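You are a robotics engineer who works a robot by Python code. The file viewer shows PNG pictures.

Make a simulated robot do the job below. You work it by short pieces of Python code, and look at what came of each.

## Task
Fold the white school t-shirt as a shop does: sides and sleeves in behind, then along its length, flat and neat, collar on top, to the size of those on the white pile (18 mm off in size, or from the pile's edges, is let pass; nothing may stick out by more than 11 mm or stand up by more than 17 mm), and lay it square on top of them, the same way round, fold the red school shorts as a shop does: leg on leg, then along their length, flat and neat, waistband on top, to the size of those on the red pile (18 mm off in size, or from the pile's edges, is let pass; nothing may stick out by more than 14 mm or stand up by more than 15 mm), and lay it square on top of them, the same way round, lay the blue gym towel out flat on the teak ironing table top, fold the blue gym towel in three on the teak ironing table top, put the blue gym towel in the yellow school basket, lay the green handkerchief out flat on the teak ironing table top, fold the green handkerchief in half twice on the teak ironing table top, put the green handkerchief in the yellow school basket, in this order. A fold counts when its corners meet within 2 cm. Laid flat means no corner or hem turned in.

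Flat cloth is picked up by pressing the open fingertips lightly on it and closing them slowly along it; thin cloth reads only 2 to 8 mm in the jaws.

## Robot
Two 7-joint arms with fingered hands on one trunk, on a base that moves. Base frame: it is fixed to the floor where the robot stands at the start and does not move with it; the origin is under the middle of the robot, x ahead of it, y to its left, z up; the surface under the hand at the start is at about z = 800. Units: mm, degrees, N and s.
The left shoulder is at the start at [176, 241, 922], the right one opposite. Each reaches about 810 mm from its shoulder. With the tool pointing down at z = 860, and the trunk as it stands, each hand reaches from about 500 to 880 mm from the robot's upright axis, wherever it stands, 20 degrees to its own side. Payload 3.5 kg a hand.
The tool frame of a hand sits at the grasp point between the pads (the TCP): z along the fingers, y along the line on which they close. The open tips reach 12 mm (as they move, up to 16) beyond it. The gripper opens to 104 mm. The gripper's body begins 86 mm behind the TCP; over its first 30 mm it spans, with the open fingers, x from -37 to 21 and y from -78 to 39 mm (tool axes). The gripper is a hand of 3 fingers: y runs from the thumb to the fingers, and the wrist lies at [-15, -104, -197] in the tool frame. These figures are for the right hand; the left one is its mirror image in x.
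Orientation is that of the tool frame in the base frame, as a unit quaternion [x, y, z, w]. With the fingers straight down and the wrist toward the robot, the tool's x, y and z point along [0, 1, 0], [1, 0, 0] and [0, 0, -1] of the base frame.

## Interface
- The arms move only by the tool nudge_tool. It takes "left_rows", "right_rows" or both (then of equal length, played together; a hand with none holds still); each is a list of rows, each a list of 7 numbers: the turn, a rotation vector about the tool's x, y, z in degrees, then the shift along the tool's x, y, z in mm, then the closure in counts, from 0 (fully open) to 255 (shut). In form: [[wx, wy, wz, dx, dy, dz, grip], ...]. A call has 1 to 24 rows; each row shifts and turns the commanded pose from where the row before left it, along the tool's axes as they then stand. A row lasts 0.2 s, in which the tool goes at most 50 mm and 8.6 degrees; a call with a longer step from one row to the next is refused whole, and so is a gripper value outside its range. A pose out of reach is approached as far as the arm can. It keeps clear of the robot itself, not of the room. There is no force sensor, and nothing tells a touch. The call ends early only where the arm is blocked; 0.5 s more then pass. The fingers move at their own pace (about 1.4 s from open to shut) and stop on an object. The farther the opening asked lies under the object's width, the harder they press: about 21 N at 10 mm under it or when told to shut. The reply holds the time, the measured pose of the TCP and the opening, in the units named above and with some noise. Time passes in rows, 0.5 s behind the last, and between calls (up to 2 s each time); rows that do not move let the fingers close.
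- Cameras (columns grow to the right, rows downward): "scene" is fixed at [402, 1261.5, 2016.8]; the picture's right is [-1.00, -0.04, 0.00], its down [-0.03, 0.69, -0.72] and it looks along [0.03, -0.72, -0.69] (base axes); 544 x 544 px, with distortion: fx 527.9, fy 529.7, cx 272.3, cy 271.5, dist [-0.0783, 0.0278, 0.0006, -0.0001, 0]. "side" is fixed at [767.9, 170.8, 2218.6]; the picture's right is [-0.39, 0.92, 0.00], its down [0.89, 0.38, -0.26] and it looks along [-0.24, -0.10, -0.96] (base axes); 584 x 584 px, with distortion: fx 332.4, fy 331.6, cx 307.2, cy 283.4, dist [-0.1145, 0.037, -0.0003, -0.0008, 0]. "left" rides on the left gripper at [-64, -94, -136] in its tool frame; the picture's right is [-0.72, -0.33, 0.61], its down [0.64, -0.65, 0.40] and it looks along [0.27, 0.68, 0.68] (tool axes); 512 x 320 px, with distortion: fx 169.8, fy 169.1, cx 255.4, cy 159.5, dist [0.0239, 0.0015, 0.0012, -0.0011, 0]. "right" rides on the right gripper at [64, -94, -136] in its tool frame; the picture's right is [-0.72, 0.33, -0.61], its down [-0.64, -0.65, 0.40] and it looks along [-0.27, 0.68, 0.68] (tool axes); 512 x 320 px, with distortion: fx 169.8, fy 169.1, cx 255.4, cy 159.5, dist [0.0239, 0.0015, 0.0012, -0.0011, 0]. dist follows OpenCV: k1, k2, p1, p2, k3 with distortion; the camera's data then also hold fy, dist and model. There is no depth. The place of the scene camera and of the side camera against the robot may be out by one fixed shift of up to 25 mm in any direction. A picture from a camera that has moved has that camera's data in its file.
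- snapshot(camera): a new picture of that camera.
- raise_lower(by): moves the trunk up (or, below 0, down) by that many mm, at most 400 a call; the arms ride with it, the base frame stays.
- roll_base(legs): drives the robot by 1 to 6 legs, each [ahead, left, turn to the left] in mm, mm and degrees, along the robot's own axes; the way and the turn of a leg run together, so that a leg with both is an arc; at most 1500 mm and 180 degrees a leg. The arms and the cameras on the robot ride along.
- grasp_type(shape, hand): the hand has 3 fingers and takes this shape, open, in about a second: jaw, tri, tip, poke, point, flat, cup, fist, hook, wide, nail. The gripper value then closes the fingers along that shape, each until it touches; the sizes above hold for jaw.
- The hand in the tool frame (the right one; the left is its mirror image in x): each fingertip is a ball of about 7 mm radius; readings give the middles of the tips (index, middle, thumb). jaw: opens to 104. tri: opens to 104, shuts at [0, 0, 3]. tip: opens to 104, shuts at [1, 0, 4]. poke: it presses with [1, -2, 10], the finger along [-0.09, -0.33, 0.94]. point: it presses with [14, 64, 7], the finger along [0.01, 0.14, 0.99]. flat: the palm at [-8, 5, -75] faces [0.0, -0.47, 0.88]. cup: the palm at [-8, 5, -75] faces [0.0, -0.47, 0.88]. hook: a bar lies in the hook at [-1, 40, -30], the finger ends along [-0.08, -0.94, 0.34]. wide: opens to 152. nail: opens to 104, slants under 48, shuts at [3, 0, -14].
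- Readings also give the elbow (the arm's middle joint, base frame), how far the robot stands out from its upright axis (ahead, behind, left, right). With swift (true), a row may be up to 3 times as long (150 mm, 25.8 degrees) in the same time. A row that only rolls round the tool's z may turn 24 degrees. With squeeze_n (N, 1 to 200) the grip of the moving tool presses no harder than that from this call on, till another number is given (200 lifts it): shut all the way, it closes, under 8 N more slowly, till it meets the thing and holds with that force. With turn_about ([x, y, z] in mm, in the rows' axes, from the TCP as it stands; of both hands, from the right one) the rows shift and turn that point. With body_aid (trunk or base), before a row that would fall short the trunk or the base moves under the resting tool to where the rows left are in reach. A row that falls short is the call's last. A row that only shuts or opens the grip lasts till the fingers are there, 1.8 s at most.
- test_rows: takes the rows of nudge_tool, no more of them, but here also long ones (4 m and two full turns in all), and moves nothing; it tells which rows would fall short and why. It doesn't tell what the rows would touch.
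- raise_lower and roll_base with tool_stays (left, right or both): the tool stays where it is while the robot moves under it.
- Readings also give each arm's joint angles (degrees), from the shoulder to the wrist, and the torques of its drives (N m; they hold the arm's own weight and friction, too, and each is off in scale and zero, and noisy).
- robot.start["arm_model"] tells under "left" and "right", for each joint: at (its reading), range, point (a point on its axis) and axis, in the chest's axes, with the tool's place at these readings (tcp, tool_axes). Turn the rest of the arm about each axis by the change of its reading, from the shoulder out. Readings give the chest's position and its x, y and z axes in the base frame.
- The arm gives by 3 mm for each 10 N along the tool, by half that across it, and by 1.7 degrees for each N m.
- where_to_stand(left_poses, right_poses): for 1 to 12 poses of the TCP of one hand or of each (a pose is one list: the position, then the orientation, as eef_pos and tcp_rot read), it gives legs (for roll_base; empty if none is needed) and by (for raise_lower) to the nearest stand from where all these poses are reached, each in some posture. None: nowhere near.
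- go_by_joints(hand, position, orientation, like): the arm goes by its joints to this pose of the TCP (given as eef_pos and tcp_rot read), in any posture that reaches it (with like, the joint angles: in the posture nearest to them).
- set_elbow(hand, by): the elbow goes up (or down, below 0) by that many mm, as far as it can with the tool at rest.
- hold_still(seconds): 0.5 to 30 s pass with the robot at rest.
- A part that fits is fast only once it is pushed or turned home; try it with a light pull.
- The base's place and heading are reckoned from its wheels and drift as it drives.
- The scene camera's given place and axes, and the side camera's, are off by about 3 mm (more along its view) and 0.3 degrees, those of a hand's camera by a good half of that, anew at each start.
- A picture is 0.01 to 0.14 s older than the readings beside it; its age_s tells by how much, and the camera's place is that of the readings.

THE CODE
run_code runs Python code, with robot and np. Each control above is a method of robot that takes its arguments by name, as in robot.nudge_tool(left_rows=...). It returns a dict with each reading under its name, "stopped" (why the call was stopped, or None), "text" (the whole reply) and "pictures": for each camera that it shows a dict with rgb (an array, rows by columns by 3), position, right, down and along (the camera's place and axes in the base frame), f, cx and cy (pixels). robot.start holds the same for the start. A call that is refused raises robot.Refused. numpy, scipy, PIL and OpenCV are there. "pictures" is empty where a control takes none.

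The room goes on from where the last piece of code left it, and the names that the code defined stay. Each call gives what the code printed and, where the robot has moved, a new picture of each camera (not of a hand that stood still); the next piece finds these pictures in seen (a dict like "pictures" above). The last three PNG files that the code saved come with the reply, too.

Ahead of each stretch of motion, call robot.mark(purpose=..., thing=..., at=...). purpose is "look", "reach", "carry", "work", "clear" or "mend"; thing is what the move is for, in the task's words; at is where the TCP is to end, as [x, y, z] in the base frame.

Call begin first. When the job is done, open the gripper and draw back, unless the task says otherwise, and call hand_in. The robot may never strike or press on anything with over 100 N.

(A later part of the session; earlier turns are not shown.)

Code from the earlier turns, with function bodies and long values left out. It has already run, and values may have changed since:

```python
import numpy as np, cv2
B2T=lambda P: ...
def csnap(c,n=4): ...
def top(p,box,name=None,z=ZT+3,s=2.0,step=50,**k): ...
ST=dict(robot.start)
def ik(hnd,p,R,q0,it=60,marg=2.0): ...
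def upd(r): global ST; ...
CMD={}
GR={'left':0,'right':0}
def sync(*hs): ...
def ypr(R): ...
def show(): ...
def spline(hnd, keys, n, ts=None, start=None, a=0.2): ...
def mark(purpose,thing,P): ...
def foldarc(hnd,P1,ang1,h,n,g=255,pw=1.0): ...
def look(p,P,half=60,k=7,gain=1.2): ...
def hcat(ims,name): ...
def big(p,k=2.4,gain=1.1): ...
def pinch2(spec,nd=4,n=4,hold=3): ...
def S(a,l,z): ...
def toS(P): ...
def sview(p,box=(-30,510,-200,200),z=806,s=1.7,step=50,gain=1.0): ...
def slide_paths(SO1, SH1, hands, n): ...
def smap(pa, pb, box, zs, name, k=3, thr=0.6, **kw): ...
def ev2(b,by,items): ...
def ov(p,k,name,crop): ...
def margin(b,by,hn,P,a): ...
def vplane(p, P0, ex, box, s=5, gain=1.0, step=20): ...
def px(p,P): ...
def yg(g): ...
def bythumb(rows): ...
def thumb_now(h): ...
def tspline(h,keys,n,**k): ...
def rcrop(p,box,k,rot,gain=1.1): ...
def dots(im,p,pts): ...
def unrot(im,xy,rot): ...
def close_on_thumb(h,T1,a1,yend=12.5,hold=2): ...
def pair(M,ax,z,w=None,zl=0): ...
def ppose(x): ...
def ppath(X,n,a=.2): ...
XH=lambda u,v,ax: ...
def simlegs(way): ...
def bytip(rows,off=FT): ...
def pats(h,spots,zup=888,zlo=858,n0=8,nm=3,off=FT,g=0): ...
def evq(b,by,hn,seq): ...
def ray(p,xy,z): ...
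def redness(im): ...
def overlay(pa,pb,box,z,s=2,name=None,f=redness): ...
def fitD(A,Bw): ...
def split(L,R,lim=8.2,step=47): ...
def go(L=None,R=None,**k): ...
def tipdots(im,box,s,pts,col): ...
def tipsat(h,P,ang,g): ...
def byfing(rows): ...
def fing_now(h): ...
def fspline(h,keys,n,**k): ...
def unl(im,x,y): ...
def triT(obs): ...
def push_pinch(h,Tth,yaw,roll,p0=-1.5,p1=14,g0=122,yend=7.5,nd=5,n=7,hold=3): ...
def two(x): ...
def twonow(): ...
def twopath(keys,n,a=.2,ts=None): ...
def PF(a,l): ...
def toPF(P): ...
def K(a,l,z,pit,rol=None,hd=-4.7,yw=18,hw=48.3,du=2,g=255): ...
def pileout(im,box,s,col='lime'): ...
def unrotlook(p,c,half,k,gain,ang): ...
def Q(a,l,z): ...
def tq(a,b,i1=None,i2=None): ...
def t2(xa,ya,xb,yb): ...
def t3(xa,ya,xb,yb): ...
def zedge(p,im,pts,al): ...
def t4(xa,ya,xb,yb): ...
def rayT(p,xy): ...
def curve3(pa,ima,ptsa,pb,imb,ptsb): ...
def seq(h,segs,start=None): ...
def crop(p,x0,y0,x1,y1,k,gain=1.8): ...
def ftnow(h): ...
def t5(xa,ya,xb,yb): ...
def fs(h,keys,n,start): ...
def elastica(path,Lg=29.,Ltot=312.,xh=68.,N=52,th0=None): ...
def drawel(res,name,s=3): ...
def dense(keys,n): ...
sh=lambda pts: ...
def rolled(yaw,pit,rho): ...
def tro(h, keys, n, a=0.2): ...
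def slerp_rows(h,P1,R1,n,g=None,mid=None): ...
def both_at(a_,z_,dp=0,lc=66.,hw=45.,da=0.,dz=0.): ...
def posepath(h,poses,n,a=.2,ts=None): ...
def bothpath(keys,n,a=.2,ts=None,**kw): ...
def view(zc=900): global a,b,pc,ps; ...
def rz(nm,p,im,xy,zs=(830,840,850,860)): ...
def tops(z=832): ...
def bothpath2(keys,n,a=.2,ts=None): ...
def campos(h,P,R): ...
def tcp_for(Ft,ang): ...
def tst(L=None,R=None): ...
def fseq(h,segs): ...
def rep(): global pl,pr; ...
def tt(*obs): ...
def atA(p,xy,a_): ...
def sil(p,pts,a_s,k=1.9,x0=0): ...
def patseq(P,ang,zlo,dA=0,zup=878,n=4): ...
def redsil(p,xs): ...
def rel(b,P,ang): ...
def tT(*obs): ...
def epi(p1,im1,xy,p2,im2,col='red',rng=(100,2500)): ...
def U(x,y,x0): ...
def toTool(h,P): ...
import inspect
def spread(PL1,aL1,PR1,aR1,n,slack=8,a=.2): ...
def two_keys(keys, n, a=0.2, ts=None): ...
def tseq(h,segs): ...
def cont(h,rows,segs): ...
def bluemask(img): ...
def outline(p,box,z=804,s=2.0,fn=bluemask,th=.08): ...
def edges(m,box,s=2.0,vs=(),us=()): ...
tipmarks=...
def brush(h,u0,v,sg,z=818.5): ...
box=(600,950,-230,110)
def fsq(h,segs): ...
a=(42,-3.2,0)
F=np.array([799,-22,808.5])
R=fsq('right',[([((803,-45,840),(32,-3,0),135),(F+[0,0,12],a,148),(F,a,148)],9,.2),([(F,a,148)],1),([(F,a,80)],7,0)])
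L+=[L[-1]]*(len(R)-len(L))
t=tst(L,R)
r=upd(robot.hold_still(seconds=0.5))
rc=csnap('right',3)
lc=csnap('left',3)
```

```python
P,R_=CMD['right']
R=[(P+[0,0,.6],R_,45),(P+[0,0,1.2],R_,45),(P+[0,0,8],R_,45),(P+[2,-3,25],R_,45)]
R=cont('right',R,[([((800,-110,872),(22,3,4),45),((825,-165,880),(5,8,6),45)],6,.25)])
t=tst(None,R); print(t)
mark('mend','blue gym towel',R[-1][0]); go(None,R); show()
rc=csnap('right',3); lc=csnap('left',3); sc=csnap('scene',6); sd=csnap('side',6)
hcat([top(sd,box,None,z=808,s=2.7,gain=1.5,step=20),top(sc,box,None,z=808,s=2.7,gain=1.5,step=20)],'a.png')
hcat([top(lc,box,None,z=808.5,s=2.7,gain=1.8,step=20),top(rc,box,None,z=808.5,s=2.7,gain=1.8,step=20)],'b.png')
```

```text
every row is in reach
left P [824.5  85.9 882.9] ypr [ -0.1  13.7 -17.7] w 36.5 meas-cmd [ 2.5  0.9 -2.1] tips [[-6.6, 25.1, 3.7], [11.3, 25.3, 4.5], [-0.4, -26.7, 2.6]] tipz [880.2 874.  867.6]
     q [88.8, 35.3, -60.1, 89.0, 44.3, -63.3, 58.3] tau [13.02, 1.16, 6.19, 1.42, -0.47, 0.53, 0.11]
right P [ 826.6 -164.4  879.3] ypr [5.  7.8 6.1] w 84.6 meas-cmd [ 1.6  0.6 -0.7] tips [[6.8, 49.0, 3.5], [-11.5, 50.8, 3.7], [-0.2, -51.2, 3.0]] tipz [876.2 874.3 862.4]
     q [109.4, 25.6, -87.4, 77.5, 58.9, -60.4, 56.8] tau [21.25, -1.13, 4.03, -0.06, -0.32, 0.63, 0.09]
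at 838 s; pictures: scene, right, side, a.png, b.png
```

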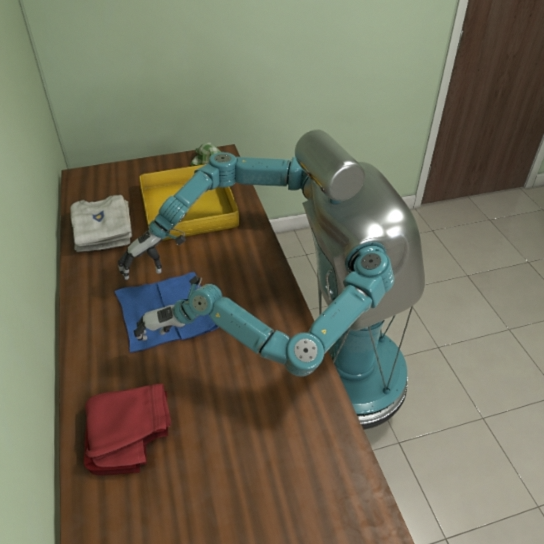

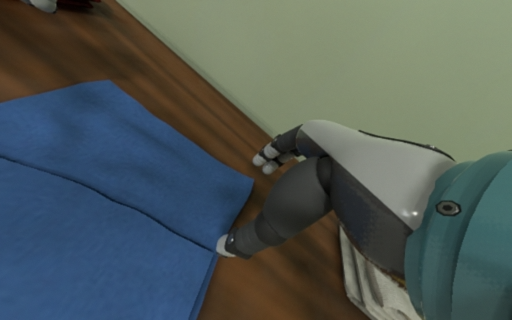

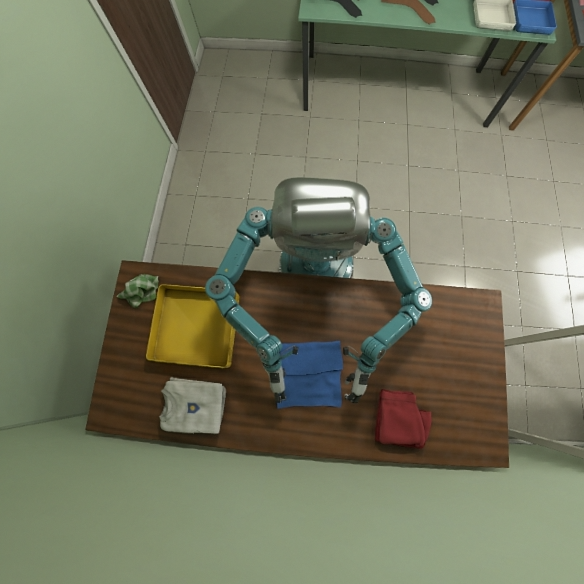

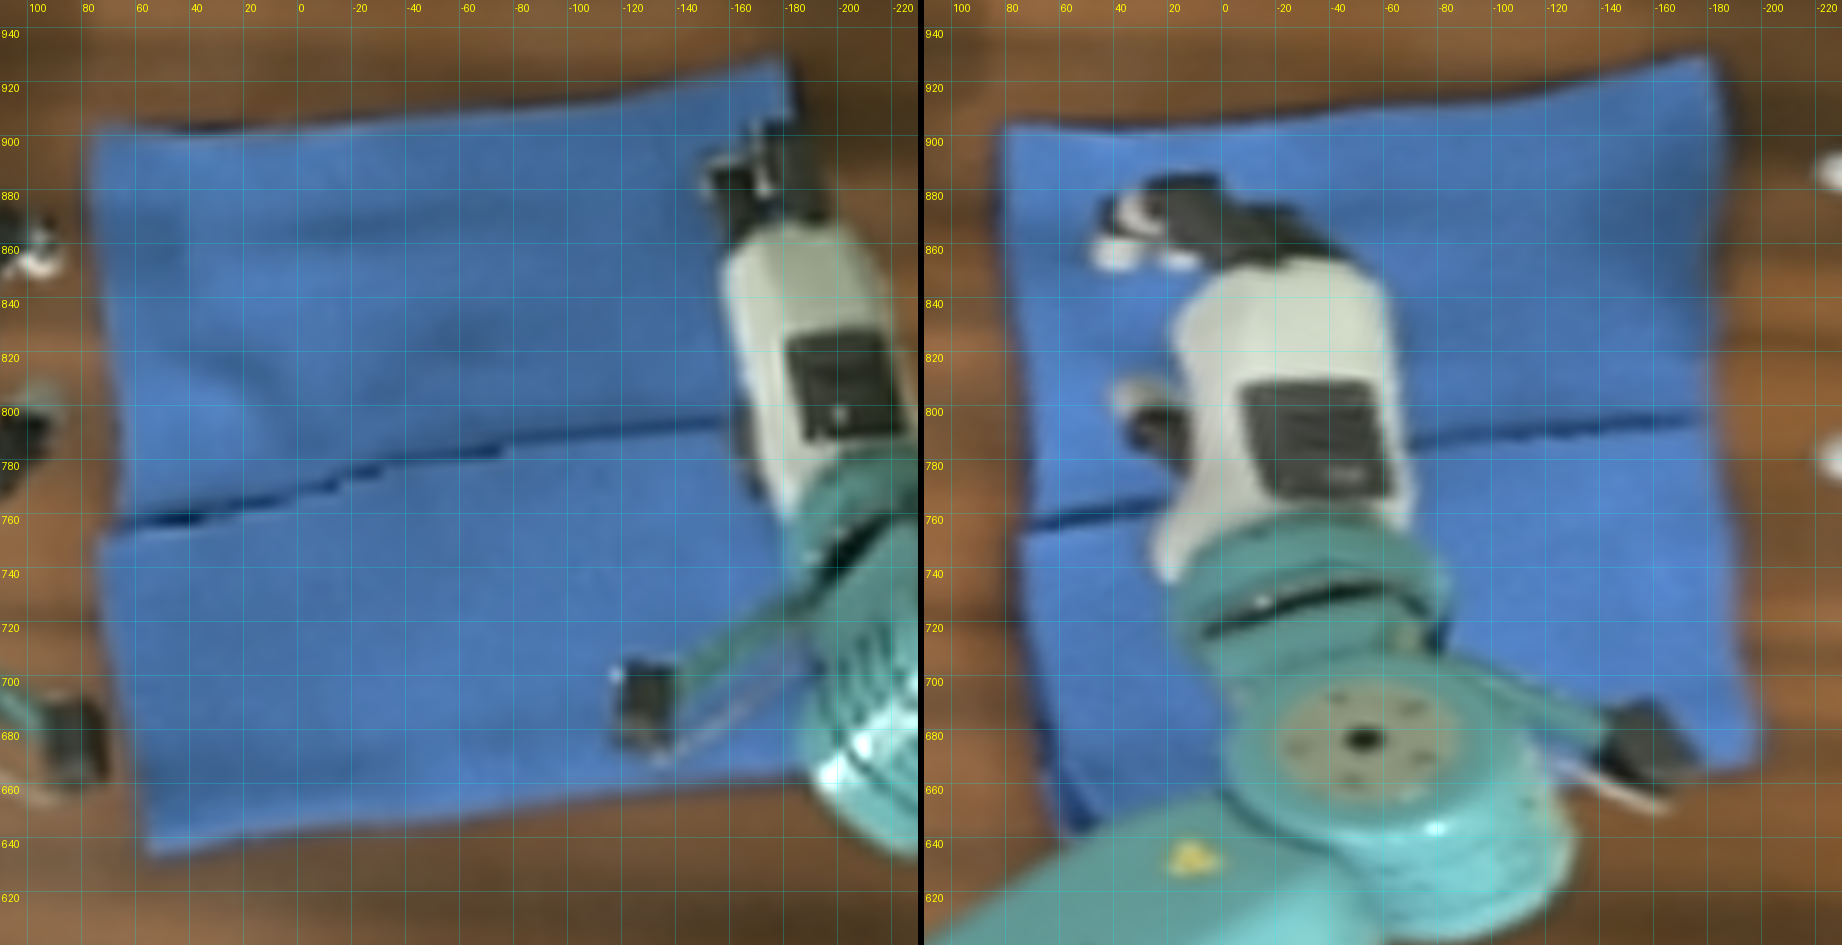

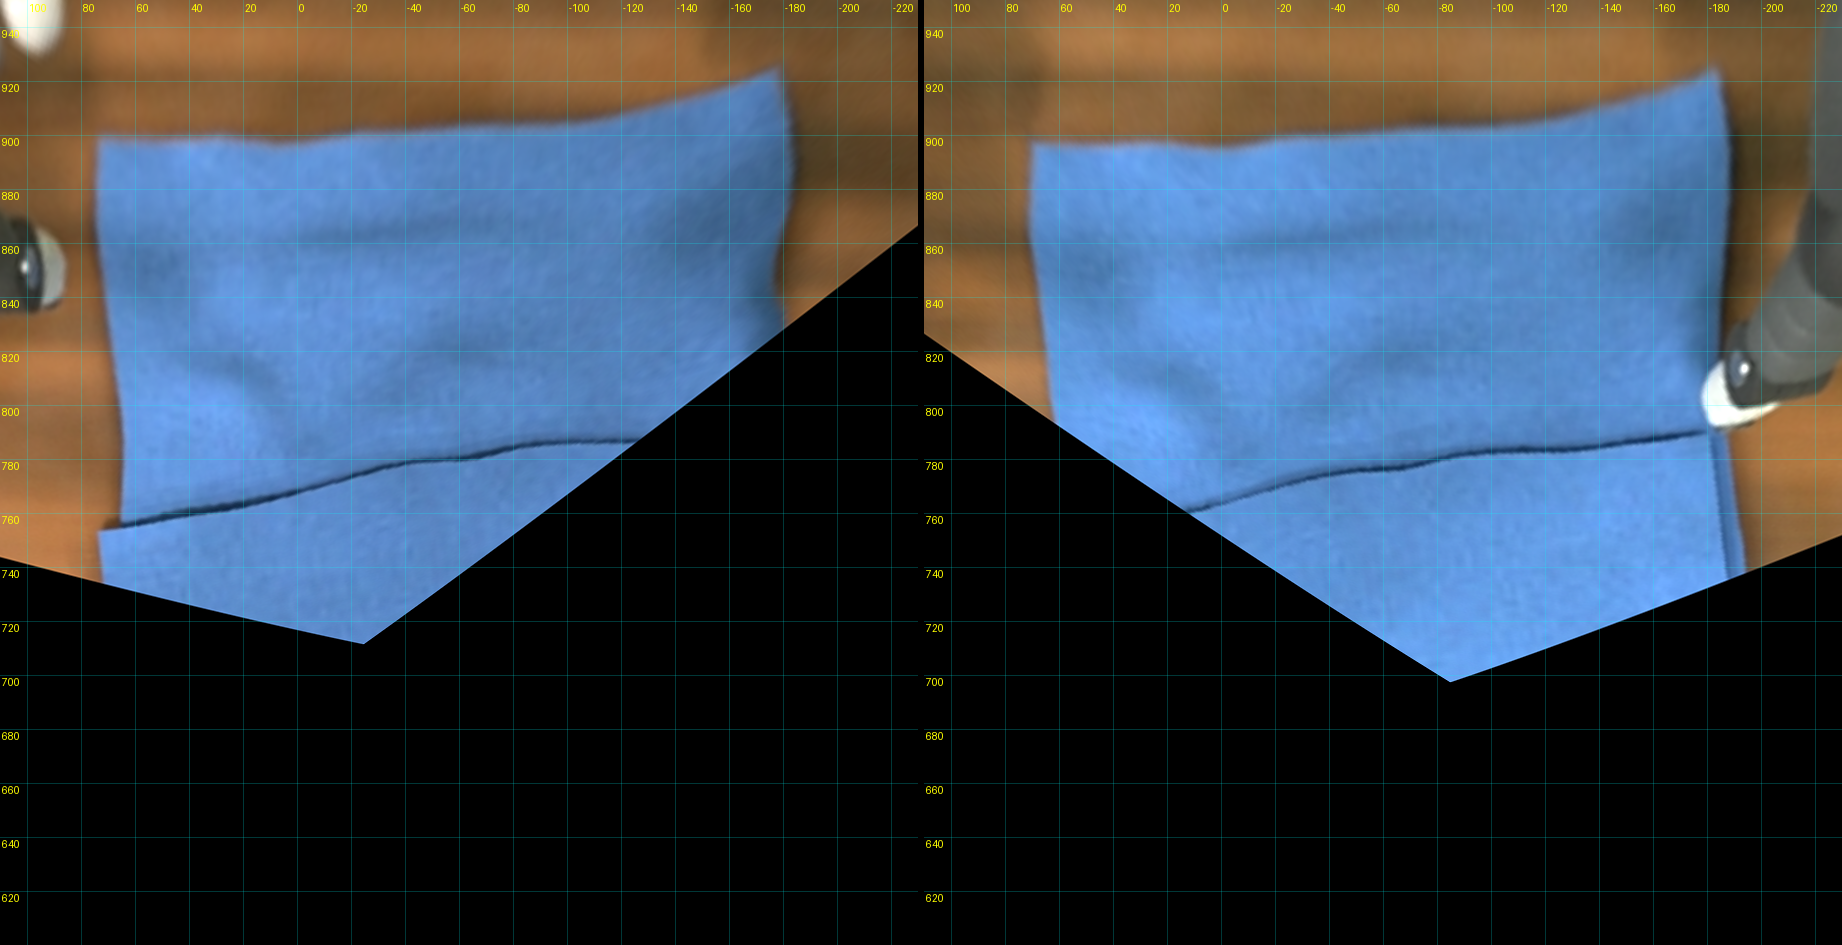

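```python
sync()
for yl,yr in((0,10),):
    L=seq('left',[([((862,62,850),(yl,4,-6),170),((886,52,828),(yl,0,0),170)],8)])
    R=seq('right',[([((876,-161,852),(yr,4,3),150),((904,-160,828),(yr,0,0),170)],8)])
    print(tst(L+[(L[-1][0]-[0,0,18],L[-1][1],170)],R+[(R[-1][0]-[0,0,18],R[-1][1],170)]))
```

```text
right hand would fall short: row 7, 8 (row 7: the arm is stretched; short by 5.0 mm and 1.0 degrees; the last pose is in reach with the trunk moved by -50.0 mm; with body_aid the robot looks for a place from which the rows are in
at 838 s; pictures: scene, side
```

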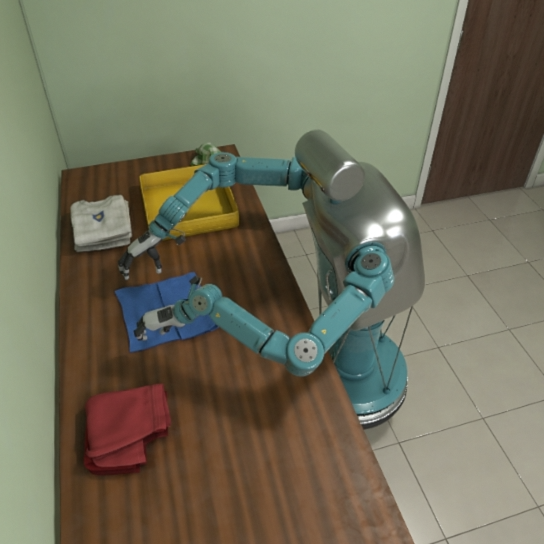

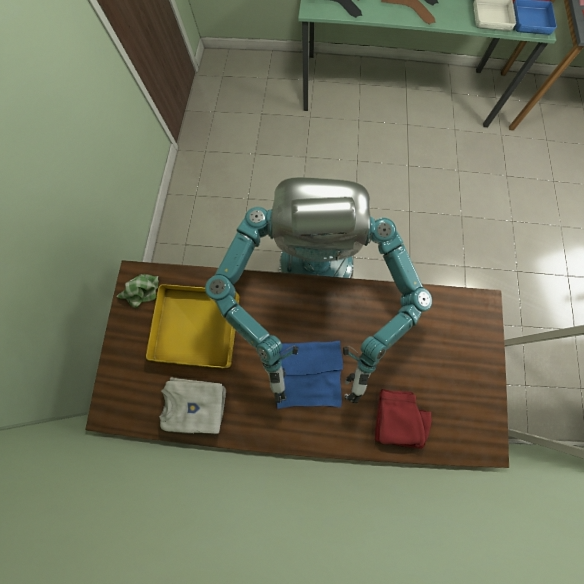

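```python
mark('reach','blue gym towel',(904,-160,828))
r=upd(robot.raise_lower(by=-35)); sync(); print(r['stopped'],ST['left_elbow'],ST['right_elbow'])
L=seq('left',[([((862,62,840),(0,4,-6),168),((886,52,828),(0,0,0),168)],9)])
R=seq('right',[([((872,-161,842),(10,4,3),195),((904,-160,828),(10,0,0),195)],7),([((904,-160,828),(10,0,0),168)],2,0)])
t=tst(L,R); print(t)
if t.startswith('every'):
    go(L,R); show(); print(ST['left_elbow'],ST['right_elbow'])
    rc=csnap('right',3); lc=csnap('left',3)
    bl=(820,950,-20,110); br=(830,960,-220,-90)
    hcat([tipmarks(top(lc,bl,None,z=804.5,s=5,gain=2,step=10),bl,5),tipmarks(top(rc,br,None,z=804.5,s=5,gain=2,step=10),br,5)],'a.png')
```

```text
STOPPED: the arm was blocked; the commanded pose is now the measured one
the arm was blocked; the commanded pose is now the measured one [376.9, 424.4, 866.0] [597.4, -233.6, 921.5]
every row is in reach
left P [886.9  49.1 828.3] ypr [-0.2 -0.2 -0.1] w 36.5 meas-cmd [ 0.9 -2.9  0.3] tips [[-6.6, 25.1, 3.7], [11.3, 25.3, 4.5], [-0.4, -26.7, 2.6]] tipz [817.5 816.7 818.8]
     q [98.7, 4.9, -47.8, 45.2, 33.6, -76.1, 28.6] tau [15.04, 0.6, 3.45, 3.72, -0.37, 0.47, 0.09]
right P [ 903.7 -159.9  826.7] ypr [10.   0.   0.2] w 33.8 meas-cmd [-0.3  0.1 -1.3] tips [[6.4, 23.8, 3.8], [-10.9, 25.3, 4.1], [-0.5, -25.4, 3.1]] tipz [815.9 815.6 816.6]
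     q [106.3, -1.5, -55.7, 24.6, 49.0, -63.7, 12.9] tau [23.41, -0.43, 1.0, 4.4, -0.15, 0.72, 0.22]
[462.9, 326.5, 953.5] [586.6, -109.7, 991.3]
at 842 s; pictures: scene, right, left, side, a.png
```

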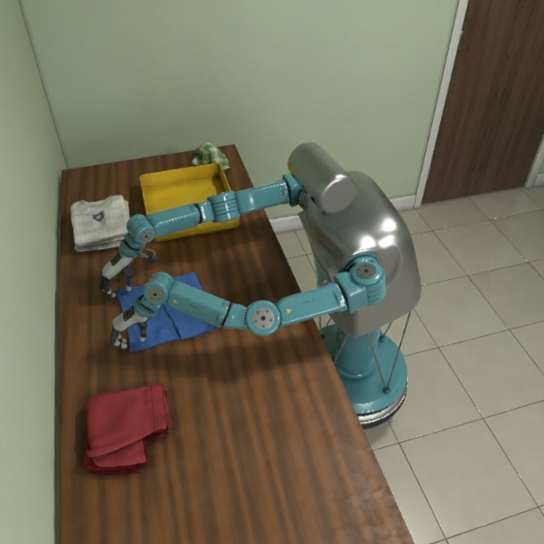

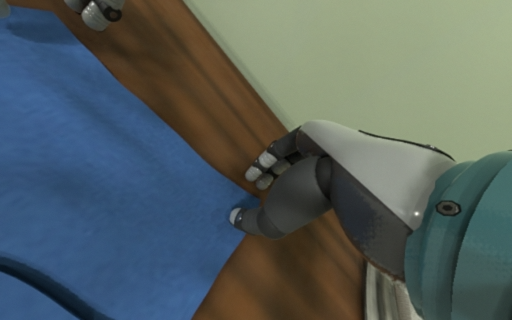

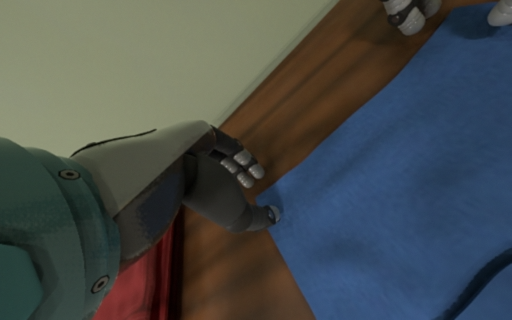

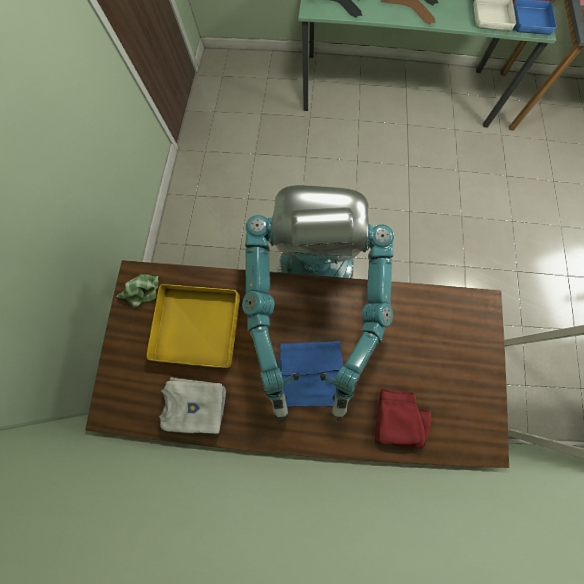

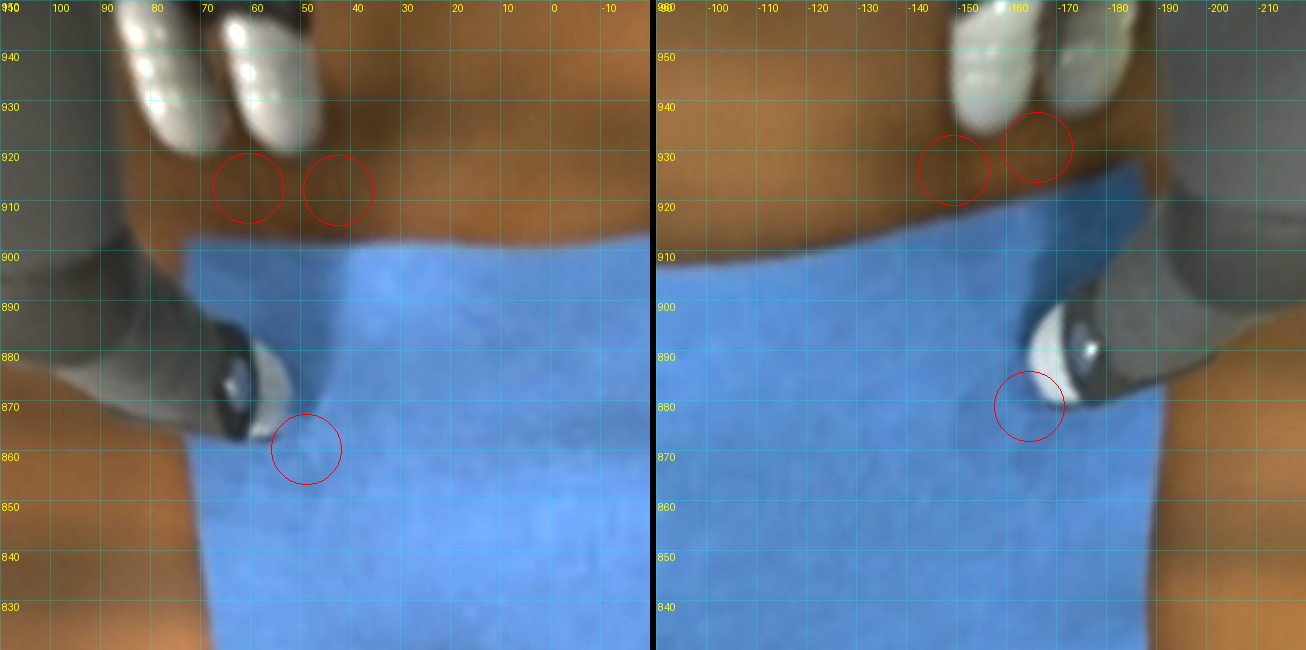

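```python
sd_new=csnap('side',6)
bb=(420,830,-780,-350)
print(type(robot.start['pictures']['side']))
i0=top(robot.start['pictures']['side'],bb,None,z=871,s=2,gain=1.3); i1=top(sd_new,bb,None,z=871,s=2,gain=1.3)
hcat([i0,i1],'a.png')
print(B2T(np.array(ST['left_elbow'])) if 'B2T' in globals() else '', B2T(np.array(ST['right_elbow'])) if 'B2T' in globals() else '')
print(ST['chest position'],ST['chest axes'],ST['trunk travel left (down, up)'])
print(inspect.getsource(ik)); 
```

```text
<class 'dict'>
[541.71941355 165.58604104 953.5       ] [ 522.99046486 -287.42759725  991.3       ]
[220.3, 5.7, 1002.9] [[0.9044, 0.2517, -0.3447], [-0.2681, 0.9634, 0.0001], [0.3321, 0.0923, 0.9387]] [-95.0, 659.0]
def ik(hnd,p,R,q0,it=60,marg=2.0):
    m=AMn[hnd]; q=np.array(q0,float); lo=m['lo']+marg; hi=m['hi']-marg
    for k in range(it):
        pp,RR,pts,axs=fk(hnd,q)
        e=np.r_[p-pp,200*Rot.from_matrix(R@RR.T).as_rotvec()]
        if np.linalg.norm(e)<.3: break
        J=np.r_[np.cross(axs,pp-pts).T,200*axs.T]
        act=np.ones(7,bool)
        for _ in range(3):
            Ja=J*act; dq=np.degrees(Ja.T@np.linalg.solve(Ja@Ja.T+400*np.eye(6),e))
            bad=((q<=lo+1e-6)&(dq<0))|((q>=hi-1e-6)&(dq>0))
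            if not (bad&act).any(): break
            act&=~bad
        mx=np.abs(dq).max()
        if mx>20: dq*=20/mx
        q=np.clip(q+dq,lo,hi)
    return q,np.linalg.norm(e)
at 842 s; pictures: a.png
```

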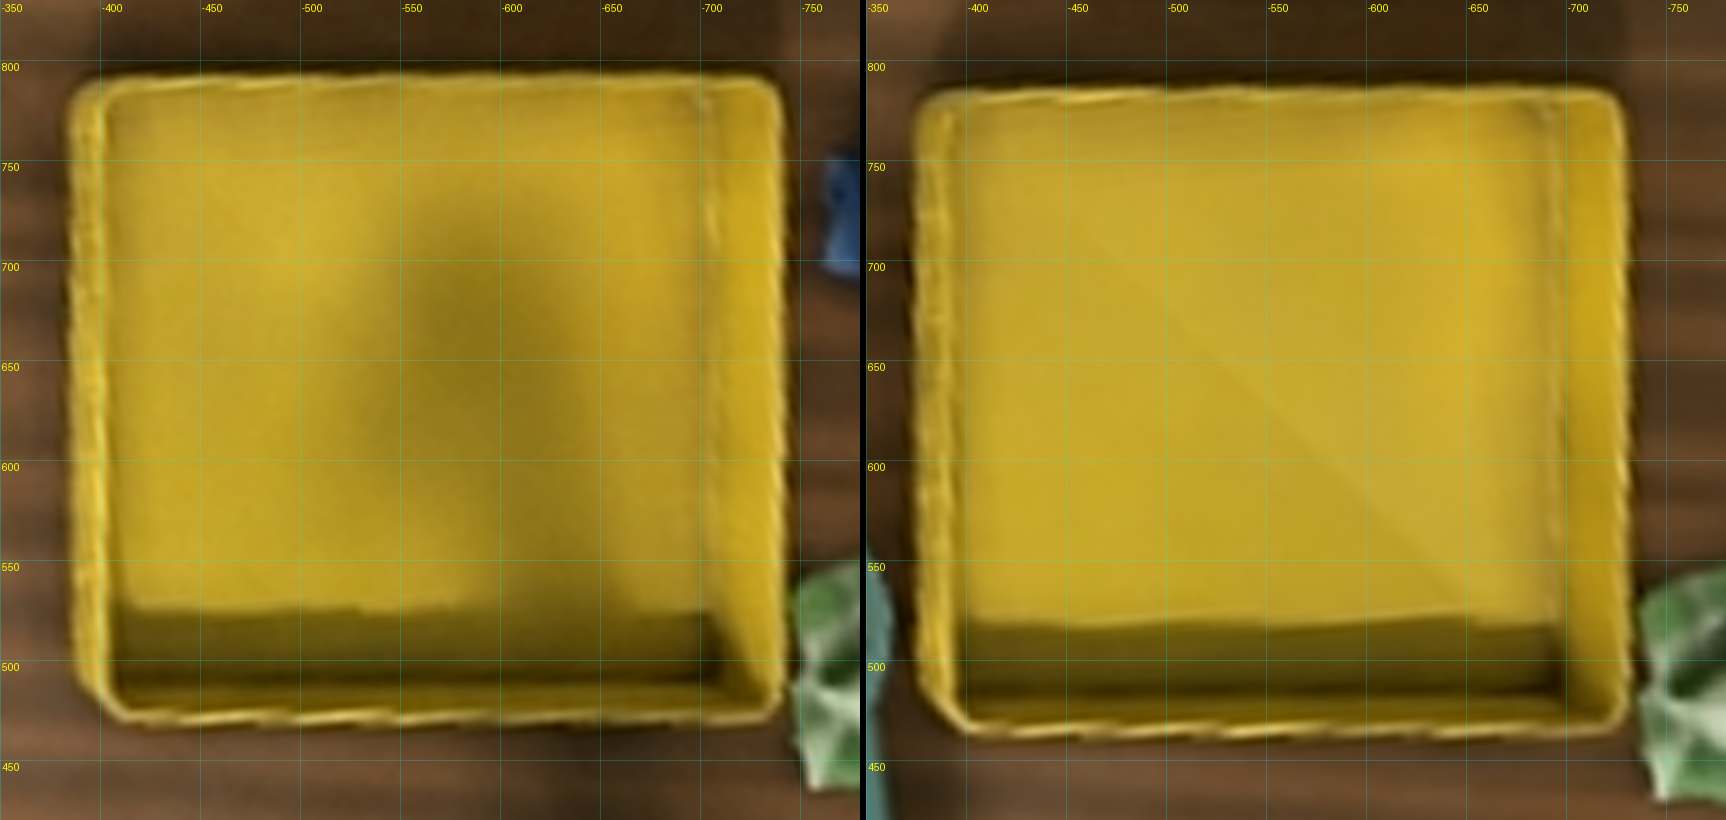

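```python
mark('reach','blue gym towel',(890,-163,812))
upd(robot.set_elbow(hand='left',by=75)); upd(robot.set_elbow(hand='right',by=40)); print(ST['left_elbow'],ST['right_elbow']); sync(); show()
TL=np.array([861.5,51,808.3]); TR=np.array([879,-165,808.3])
L=push_pinch('left',TL,0,0,p0=-3.5,p1=10,g0=168,nd=3,n=6); R=push_pinch('right',TR,10,0,p0=-3.5,p1=10,g0=168,nd=3,n=6)
for i in (3,6,9): print([np.round(t_,1) for t_ in tipsat('left',L[i][0],ypr(L[i][1]),L[i][2])],L[i][2])
print(tst(L,R))
```

```text
[455.1, 347.1, 1022.2] [583.1, -110.1, 1026.1]
left P [886.8  49.5 828. ] ypr [-0.2 -0.1 -0.1] w 36.5 meas-cmd [0. 0. 0.] tips [[-6.6, 25.1, 3.7], [11.3, 25.3, 4.5], [-0.4, -26.7, 2.6]] tipz [817.3 816.4 818.4]
     q [116.5, 10.5, -98.5, 45.5, 76.4, -59.6, 41.1] tau [15.83, 0.6, 4.73, -0.82, -0.36, 0.44, 0.08]
right P [ 903.6 -159.8  826.4] ypr [10.   0.1  0.1] w 34.2 meas-cmd [0. 0. 0.] tips [[6.4, 23.8, 3.8], [-10.9, 25.3, 4.1], [-0.5, -25.4, 3.1]] tipz [815.6 815.3 816.3]
     q [118.3, -0.6, -116.0, 24.8, 107.5, -50.9, 16.1] tau [23.92, 0.05, 1.42, -2.59, -0.1, 0.66, 0.09]
[array([912.2,  45. , 804.5]), array([912.2,  62. , 804.5]), array([861.6,  51. , 808.6])] 168.0
[array([897.3,  45. , 807.4]), array([897.3,  62. , 807.4]), array([858.4,  51. , 807.5])] 197.0
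[array([880. ,  45. , 808.8]), array([880. ,  62. , 808.8]), array([857.9,  51. , 805.9])] 240.5
right hand would fall short: row 2, 3 (row 2: the arm is stretched; short by 6.0 mm and 1.0 degrees; another posture of the arm reaches the last pose; with body_aid the robot looks for a place from which the rows are in reach)
at 845 s; pictures: scene, side
```

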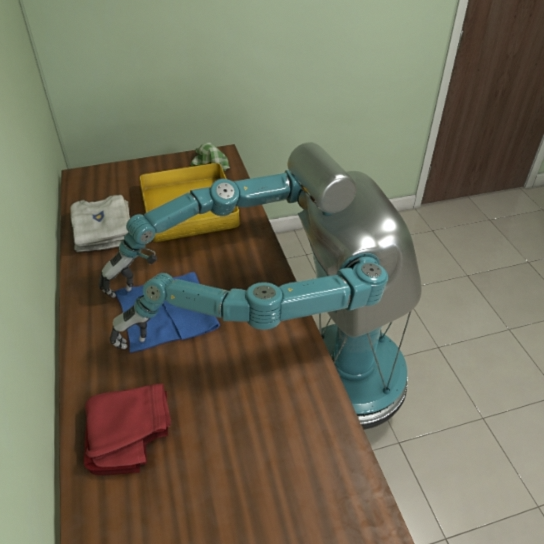

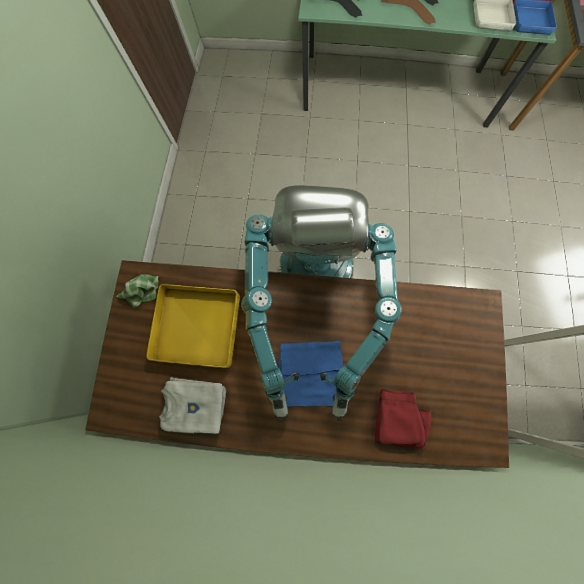

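```python
TL=np.array([861.5,51,807.5]); TR=np.array([878,-163,807.0])
L=push_pinch('left',TL,0,0,p0=-2,p1=10,g0=168,nd=3,n=6)
for p0,yw in((-1,7),(0,7),(0,3),(1,3)):
    R=push_pinch('right',TR,yw,0,p0=p0,p1=10,g0=168,nd=3,n=6); t=tst(L,R); print(p0,yw,t)
    if t.startswith('every'): break
if t.startswith('every'):
    mark('reach','blue gym towel',R[-1][0]); go(L,R); show(); print(ST['left_elbow'],ST['right_elbow'])
    rc=csnap('right',3); lc=csnap('left',3); sc=csnap('scene',3)
    hcat([crop(lc,210,120,340,240,7,2.4),crop(rc,180,120,310,240,7,2.4)],'a.png')
    look(sc,(870,-60,820),50,9,1.5).save('b.png')
```

```text
-1 7 every row is in reach
left P [868.4  51.1 814.2] ypr [ 0.1 10.1 -0.1] w 4.0 meas-cmd [-0.2  0.1  4.1] tips [[-6.9, 9.1, 3.0], [11.1, 6.8, 4.4], [-0.3, -6.9, 2.4]] tipz [805.9 804.  803.6]
     q [118.1, 20.5, -104.9, 70.8, 58.4, -54.3, 66.3] tau [11.0, 0.71, 4.33, -0.84, -0.08, 0.02, 0.0]
right P [ 884.7 -161.1  813.7] ypr [ 6.6 10.1  0.1] w 8.3 meas-cmd [-0.4  1.   4.1] tips [[7.0, 10.4, 4.3], [-11.6, 12.4, 3.3], [2.3, -4.6, 0.7]] tipz [804.3 805.6 805.2]
     q [125.6, 13.0, -122.7, 62.4, 77.1, -38.3, 58.8] tau [18.93, -0.66, 2.18, -1.51, 0.04, 0.2, 0.07]
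[434.0, 396.5, 1025.7] [598.3, -186.1, 1057.8]
at 849 s; pictures: scene, right, left, side, a.png, b.png
```

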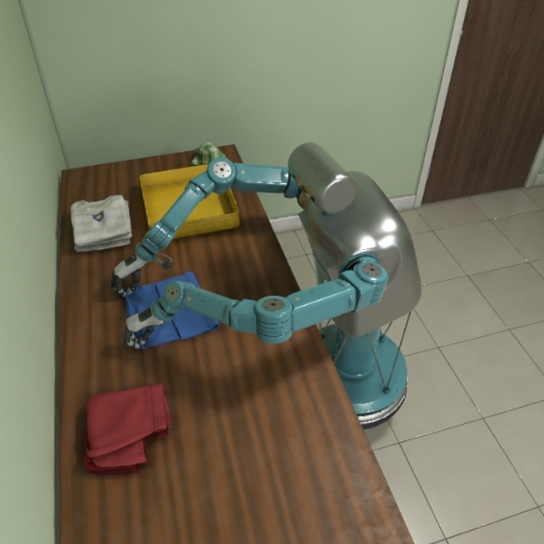

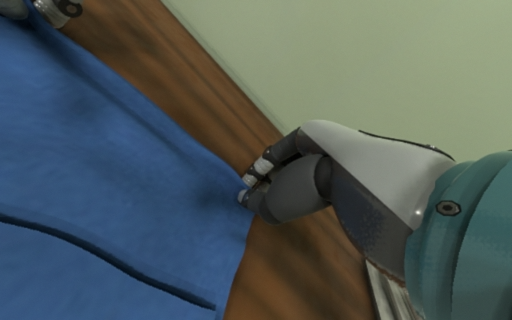

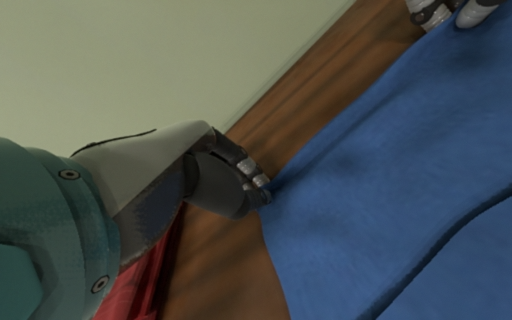

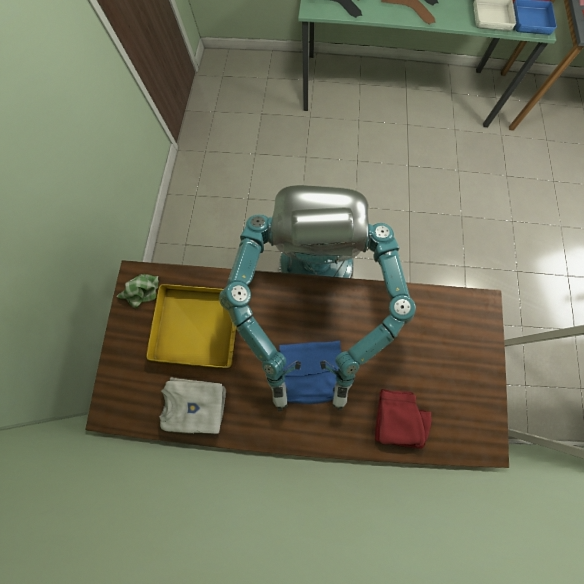

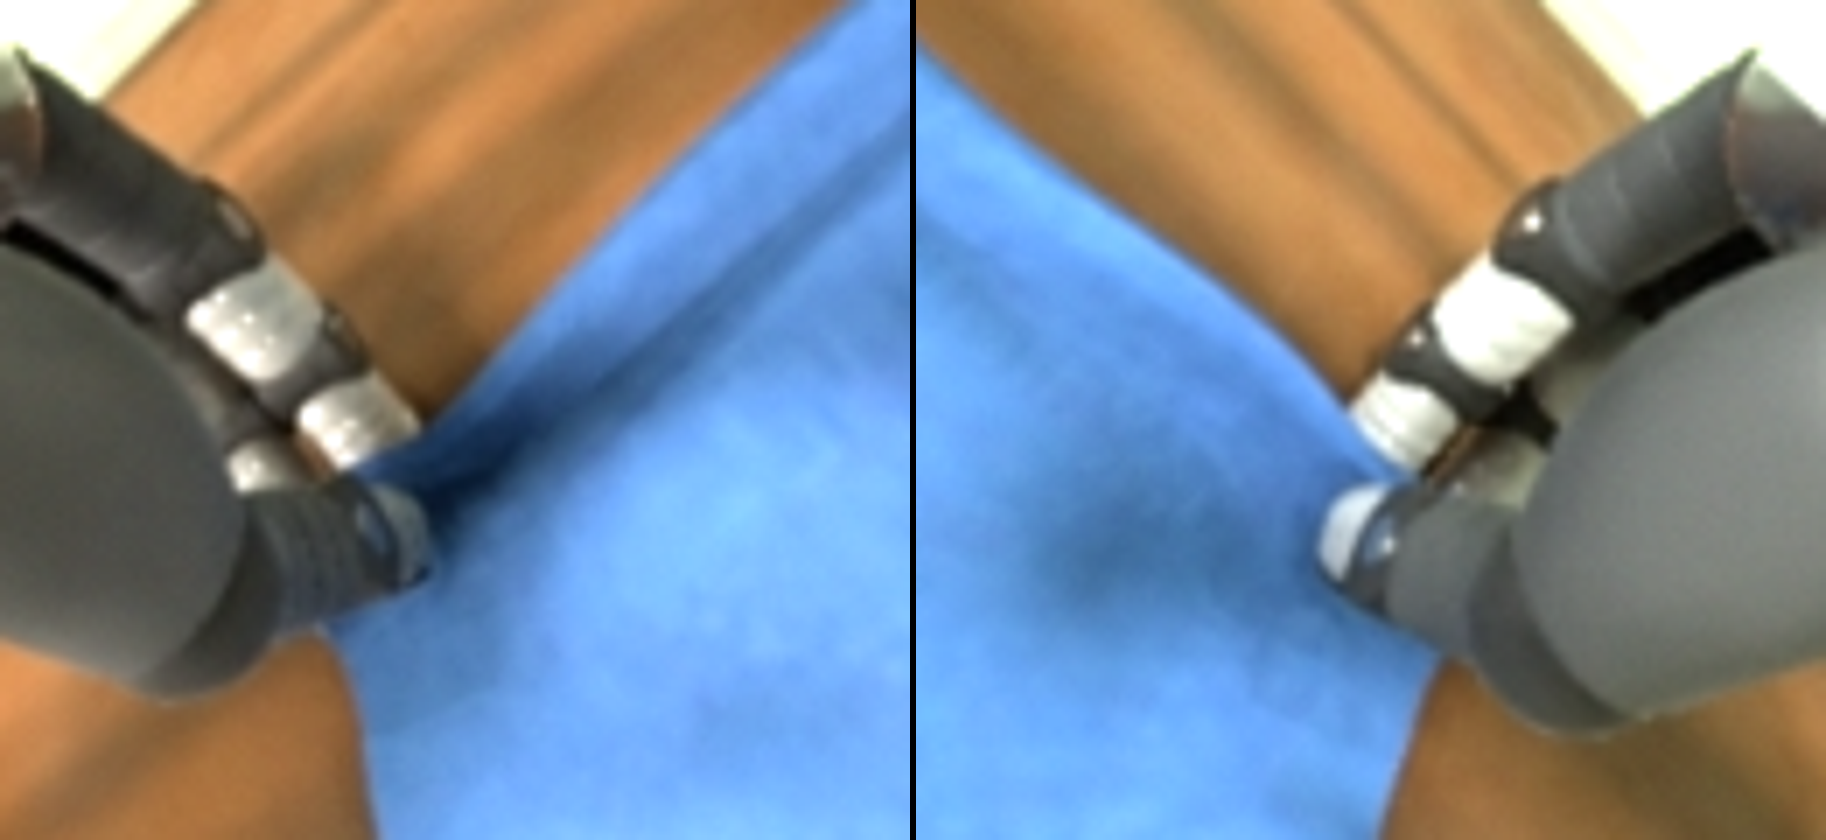

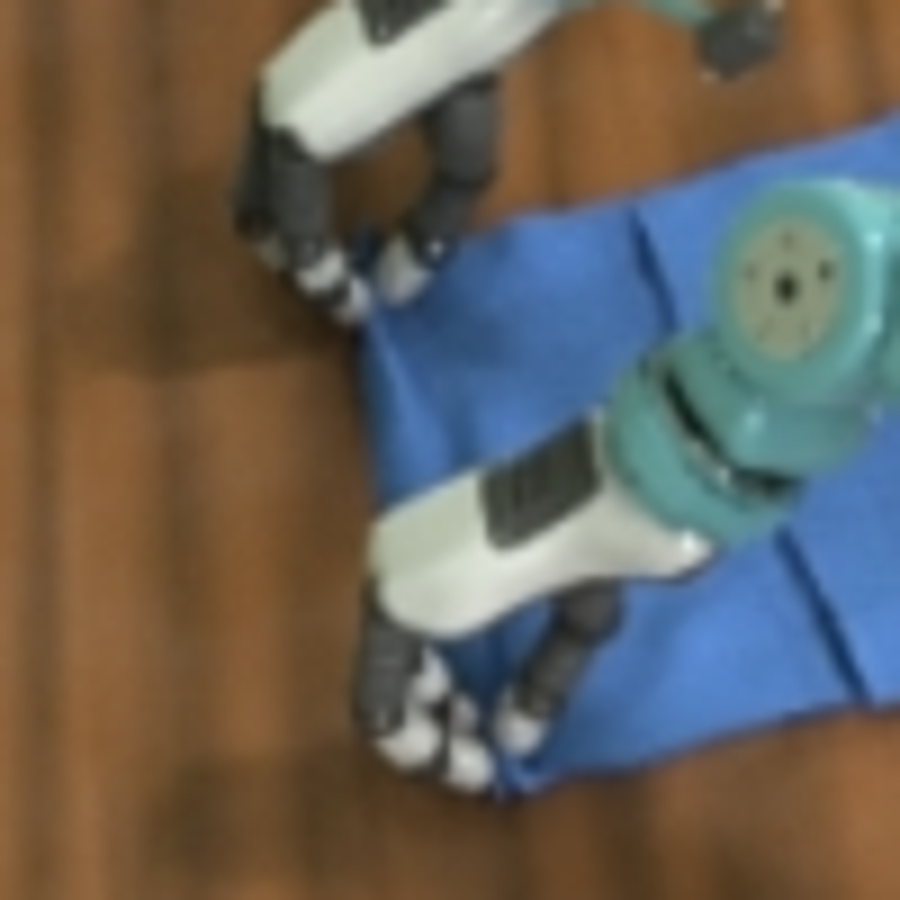

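```python
L=foldarc('left',(681,38,833),(2,24,0),55,17,pw=.8); R=foldarc('right',(715,-171,833),(7,24,0),55,17,pw=.8)
t=tst(L,R); print(t)
if t.startswith('every'):
    mark('work','blue gym towel',R[-1][0]); go(L,R); show(); print(ST['left_elbow'],ST['right_elbow'])
    rc=csnap('right',3); lc=csnap('left',3); sc=csnap('scene',4); sd=csnap('side',4)
    box=(560,860,-240,110)
    hcat([look(sc,(700,-70,820),55,8,1.5),top(sd,box,None,z=812,s=2.6,gain=1.4,step=20)],'a.png')
    hcat([crop(lc,200,20,512,320,3,2.0),crop(rc,0,20,312,320,3,2.0)],'b.png')
```

```text
every row is in reach
left P [682.   39.2 834.1] ypr [ 2.2 23.8  0. ] w 0.8 meas-cmd [1.  1.2 1.1] tips [[-9.1, 7.2, 4.2], [10.5, 3.7, 3.0], [-2.0, -7.5, 1.9]] tipz [826.2 825.9 822.3]
     q [124.1, 32.8, -109.1, 129.9, 31.8, -88.5, 107.7] tau [9.63, 0.64, 5.77, -0.5, -0.78, -0.28, 0.12]
right P [ 715.8 -172.2  834.8] ypr [ 7.  23.9  0.1] w 8.0 meas-cmd [ 0.8 -1.2  1.8] tips [[7.0, 10.4, 4.3], [-11.1, 11.6, 3.7], [3.1, -5.1, 0.4]] tipz [828.1 829.1 825.4]
     q [137.1, 33.1, -124.8, 124.4, 29.9, -64.6, 109.3] tau [15.81, -0.89, 3.39, -1.19, -0.52, -0.35, 0.17]
[391.9, 445.1, 1048.1] [579.2, -294.4, 1100.6]
at 853 s; pictures: scene, right, left, side, a.png, b.png
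```

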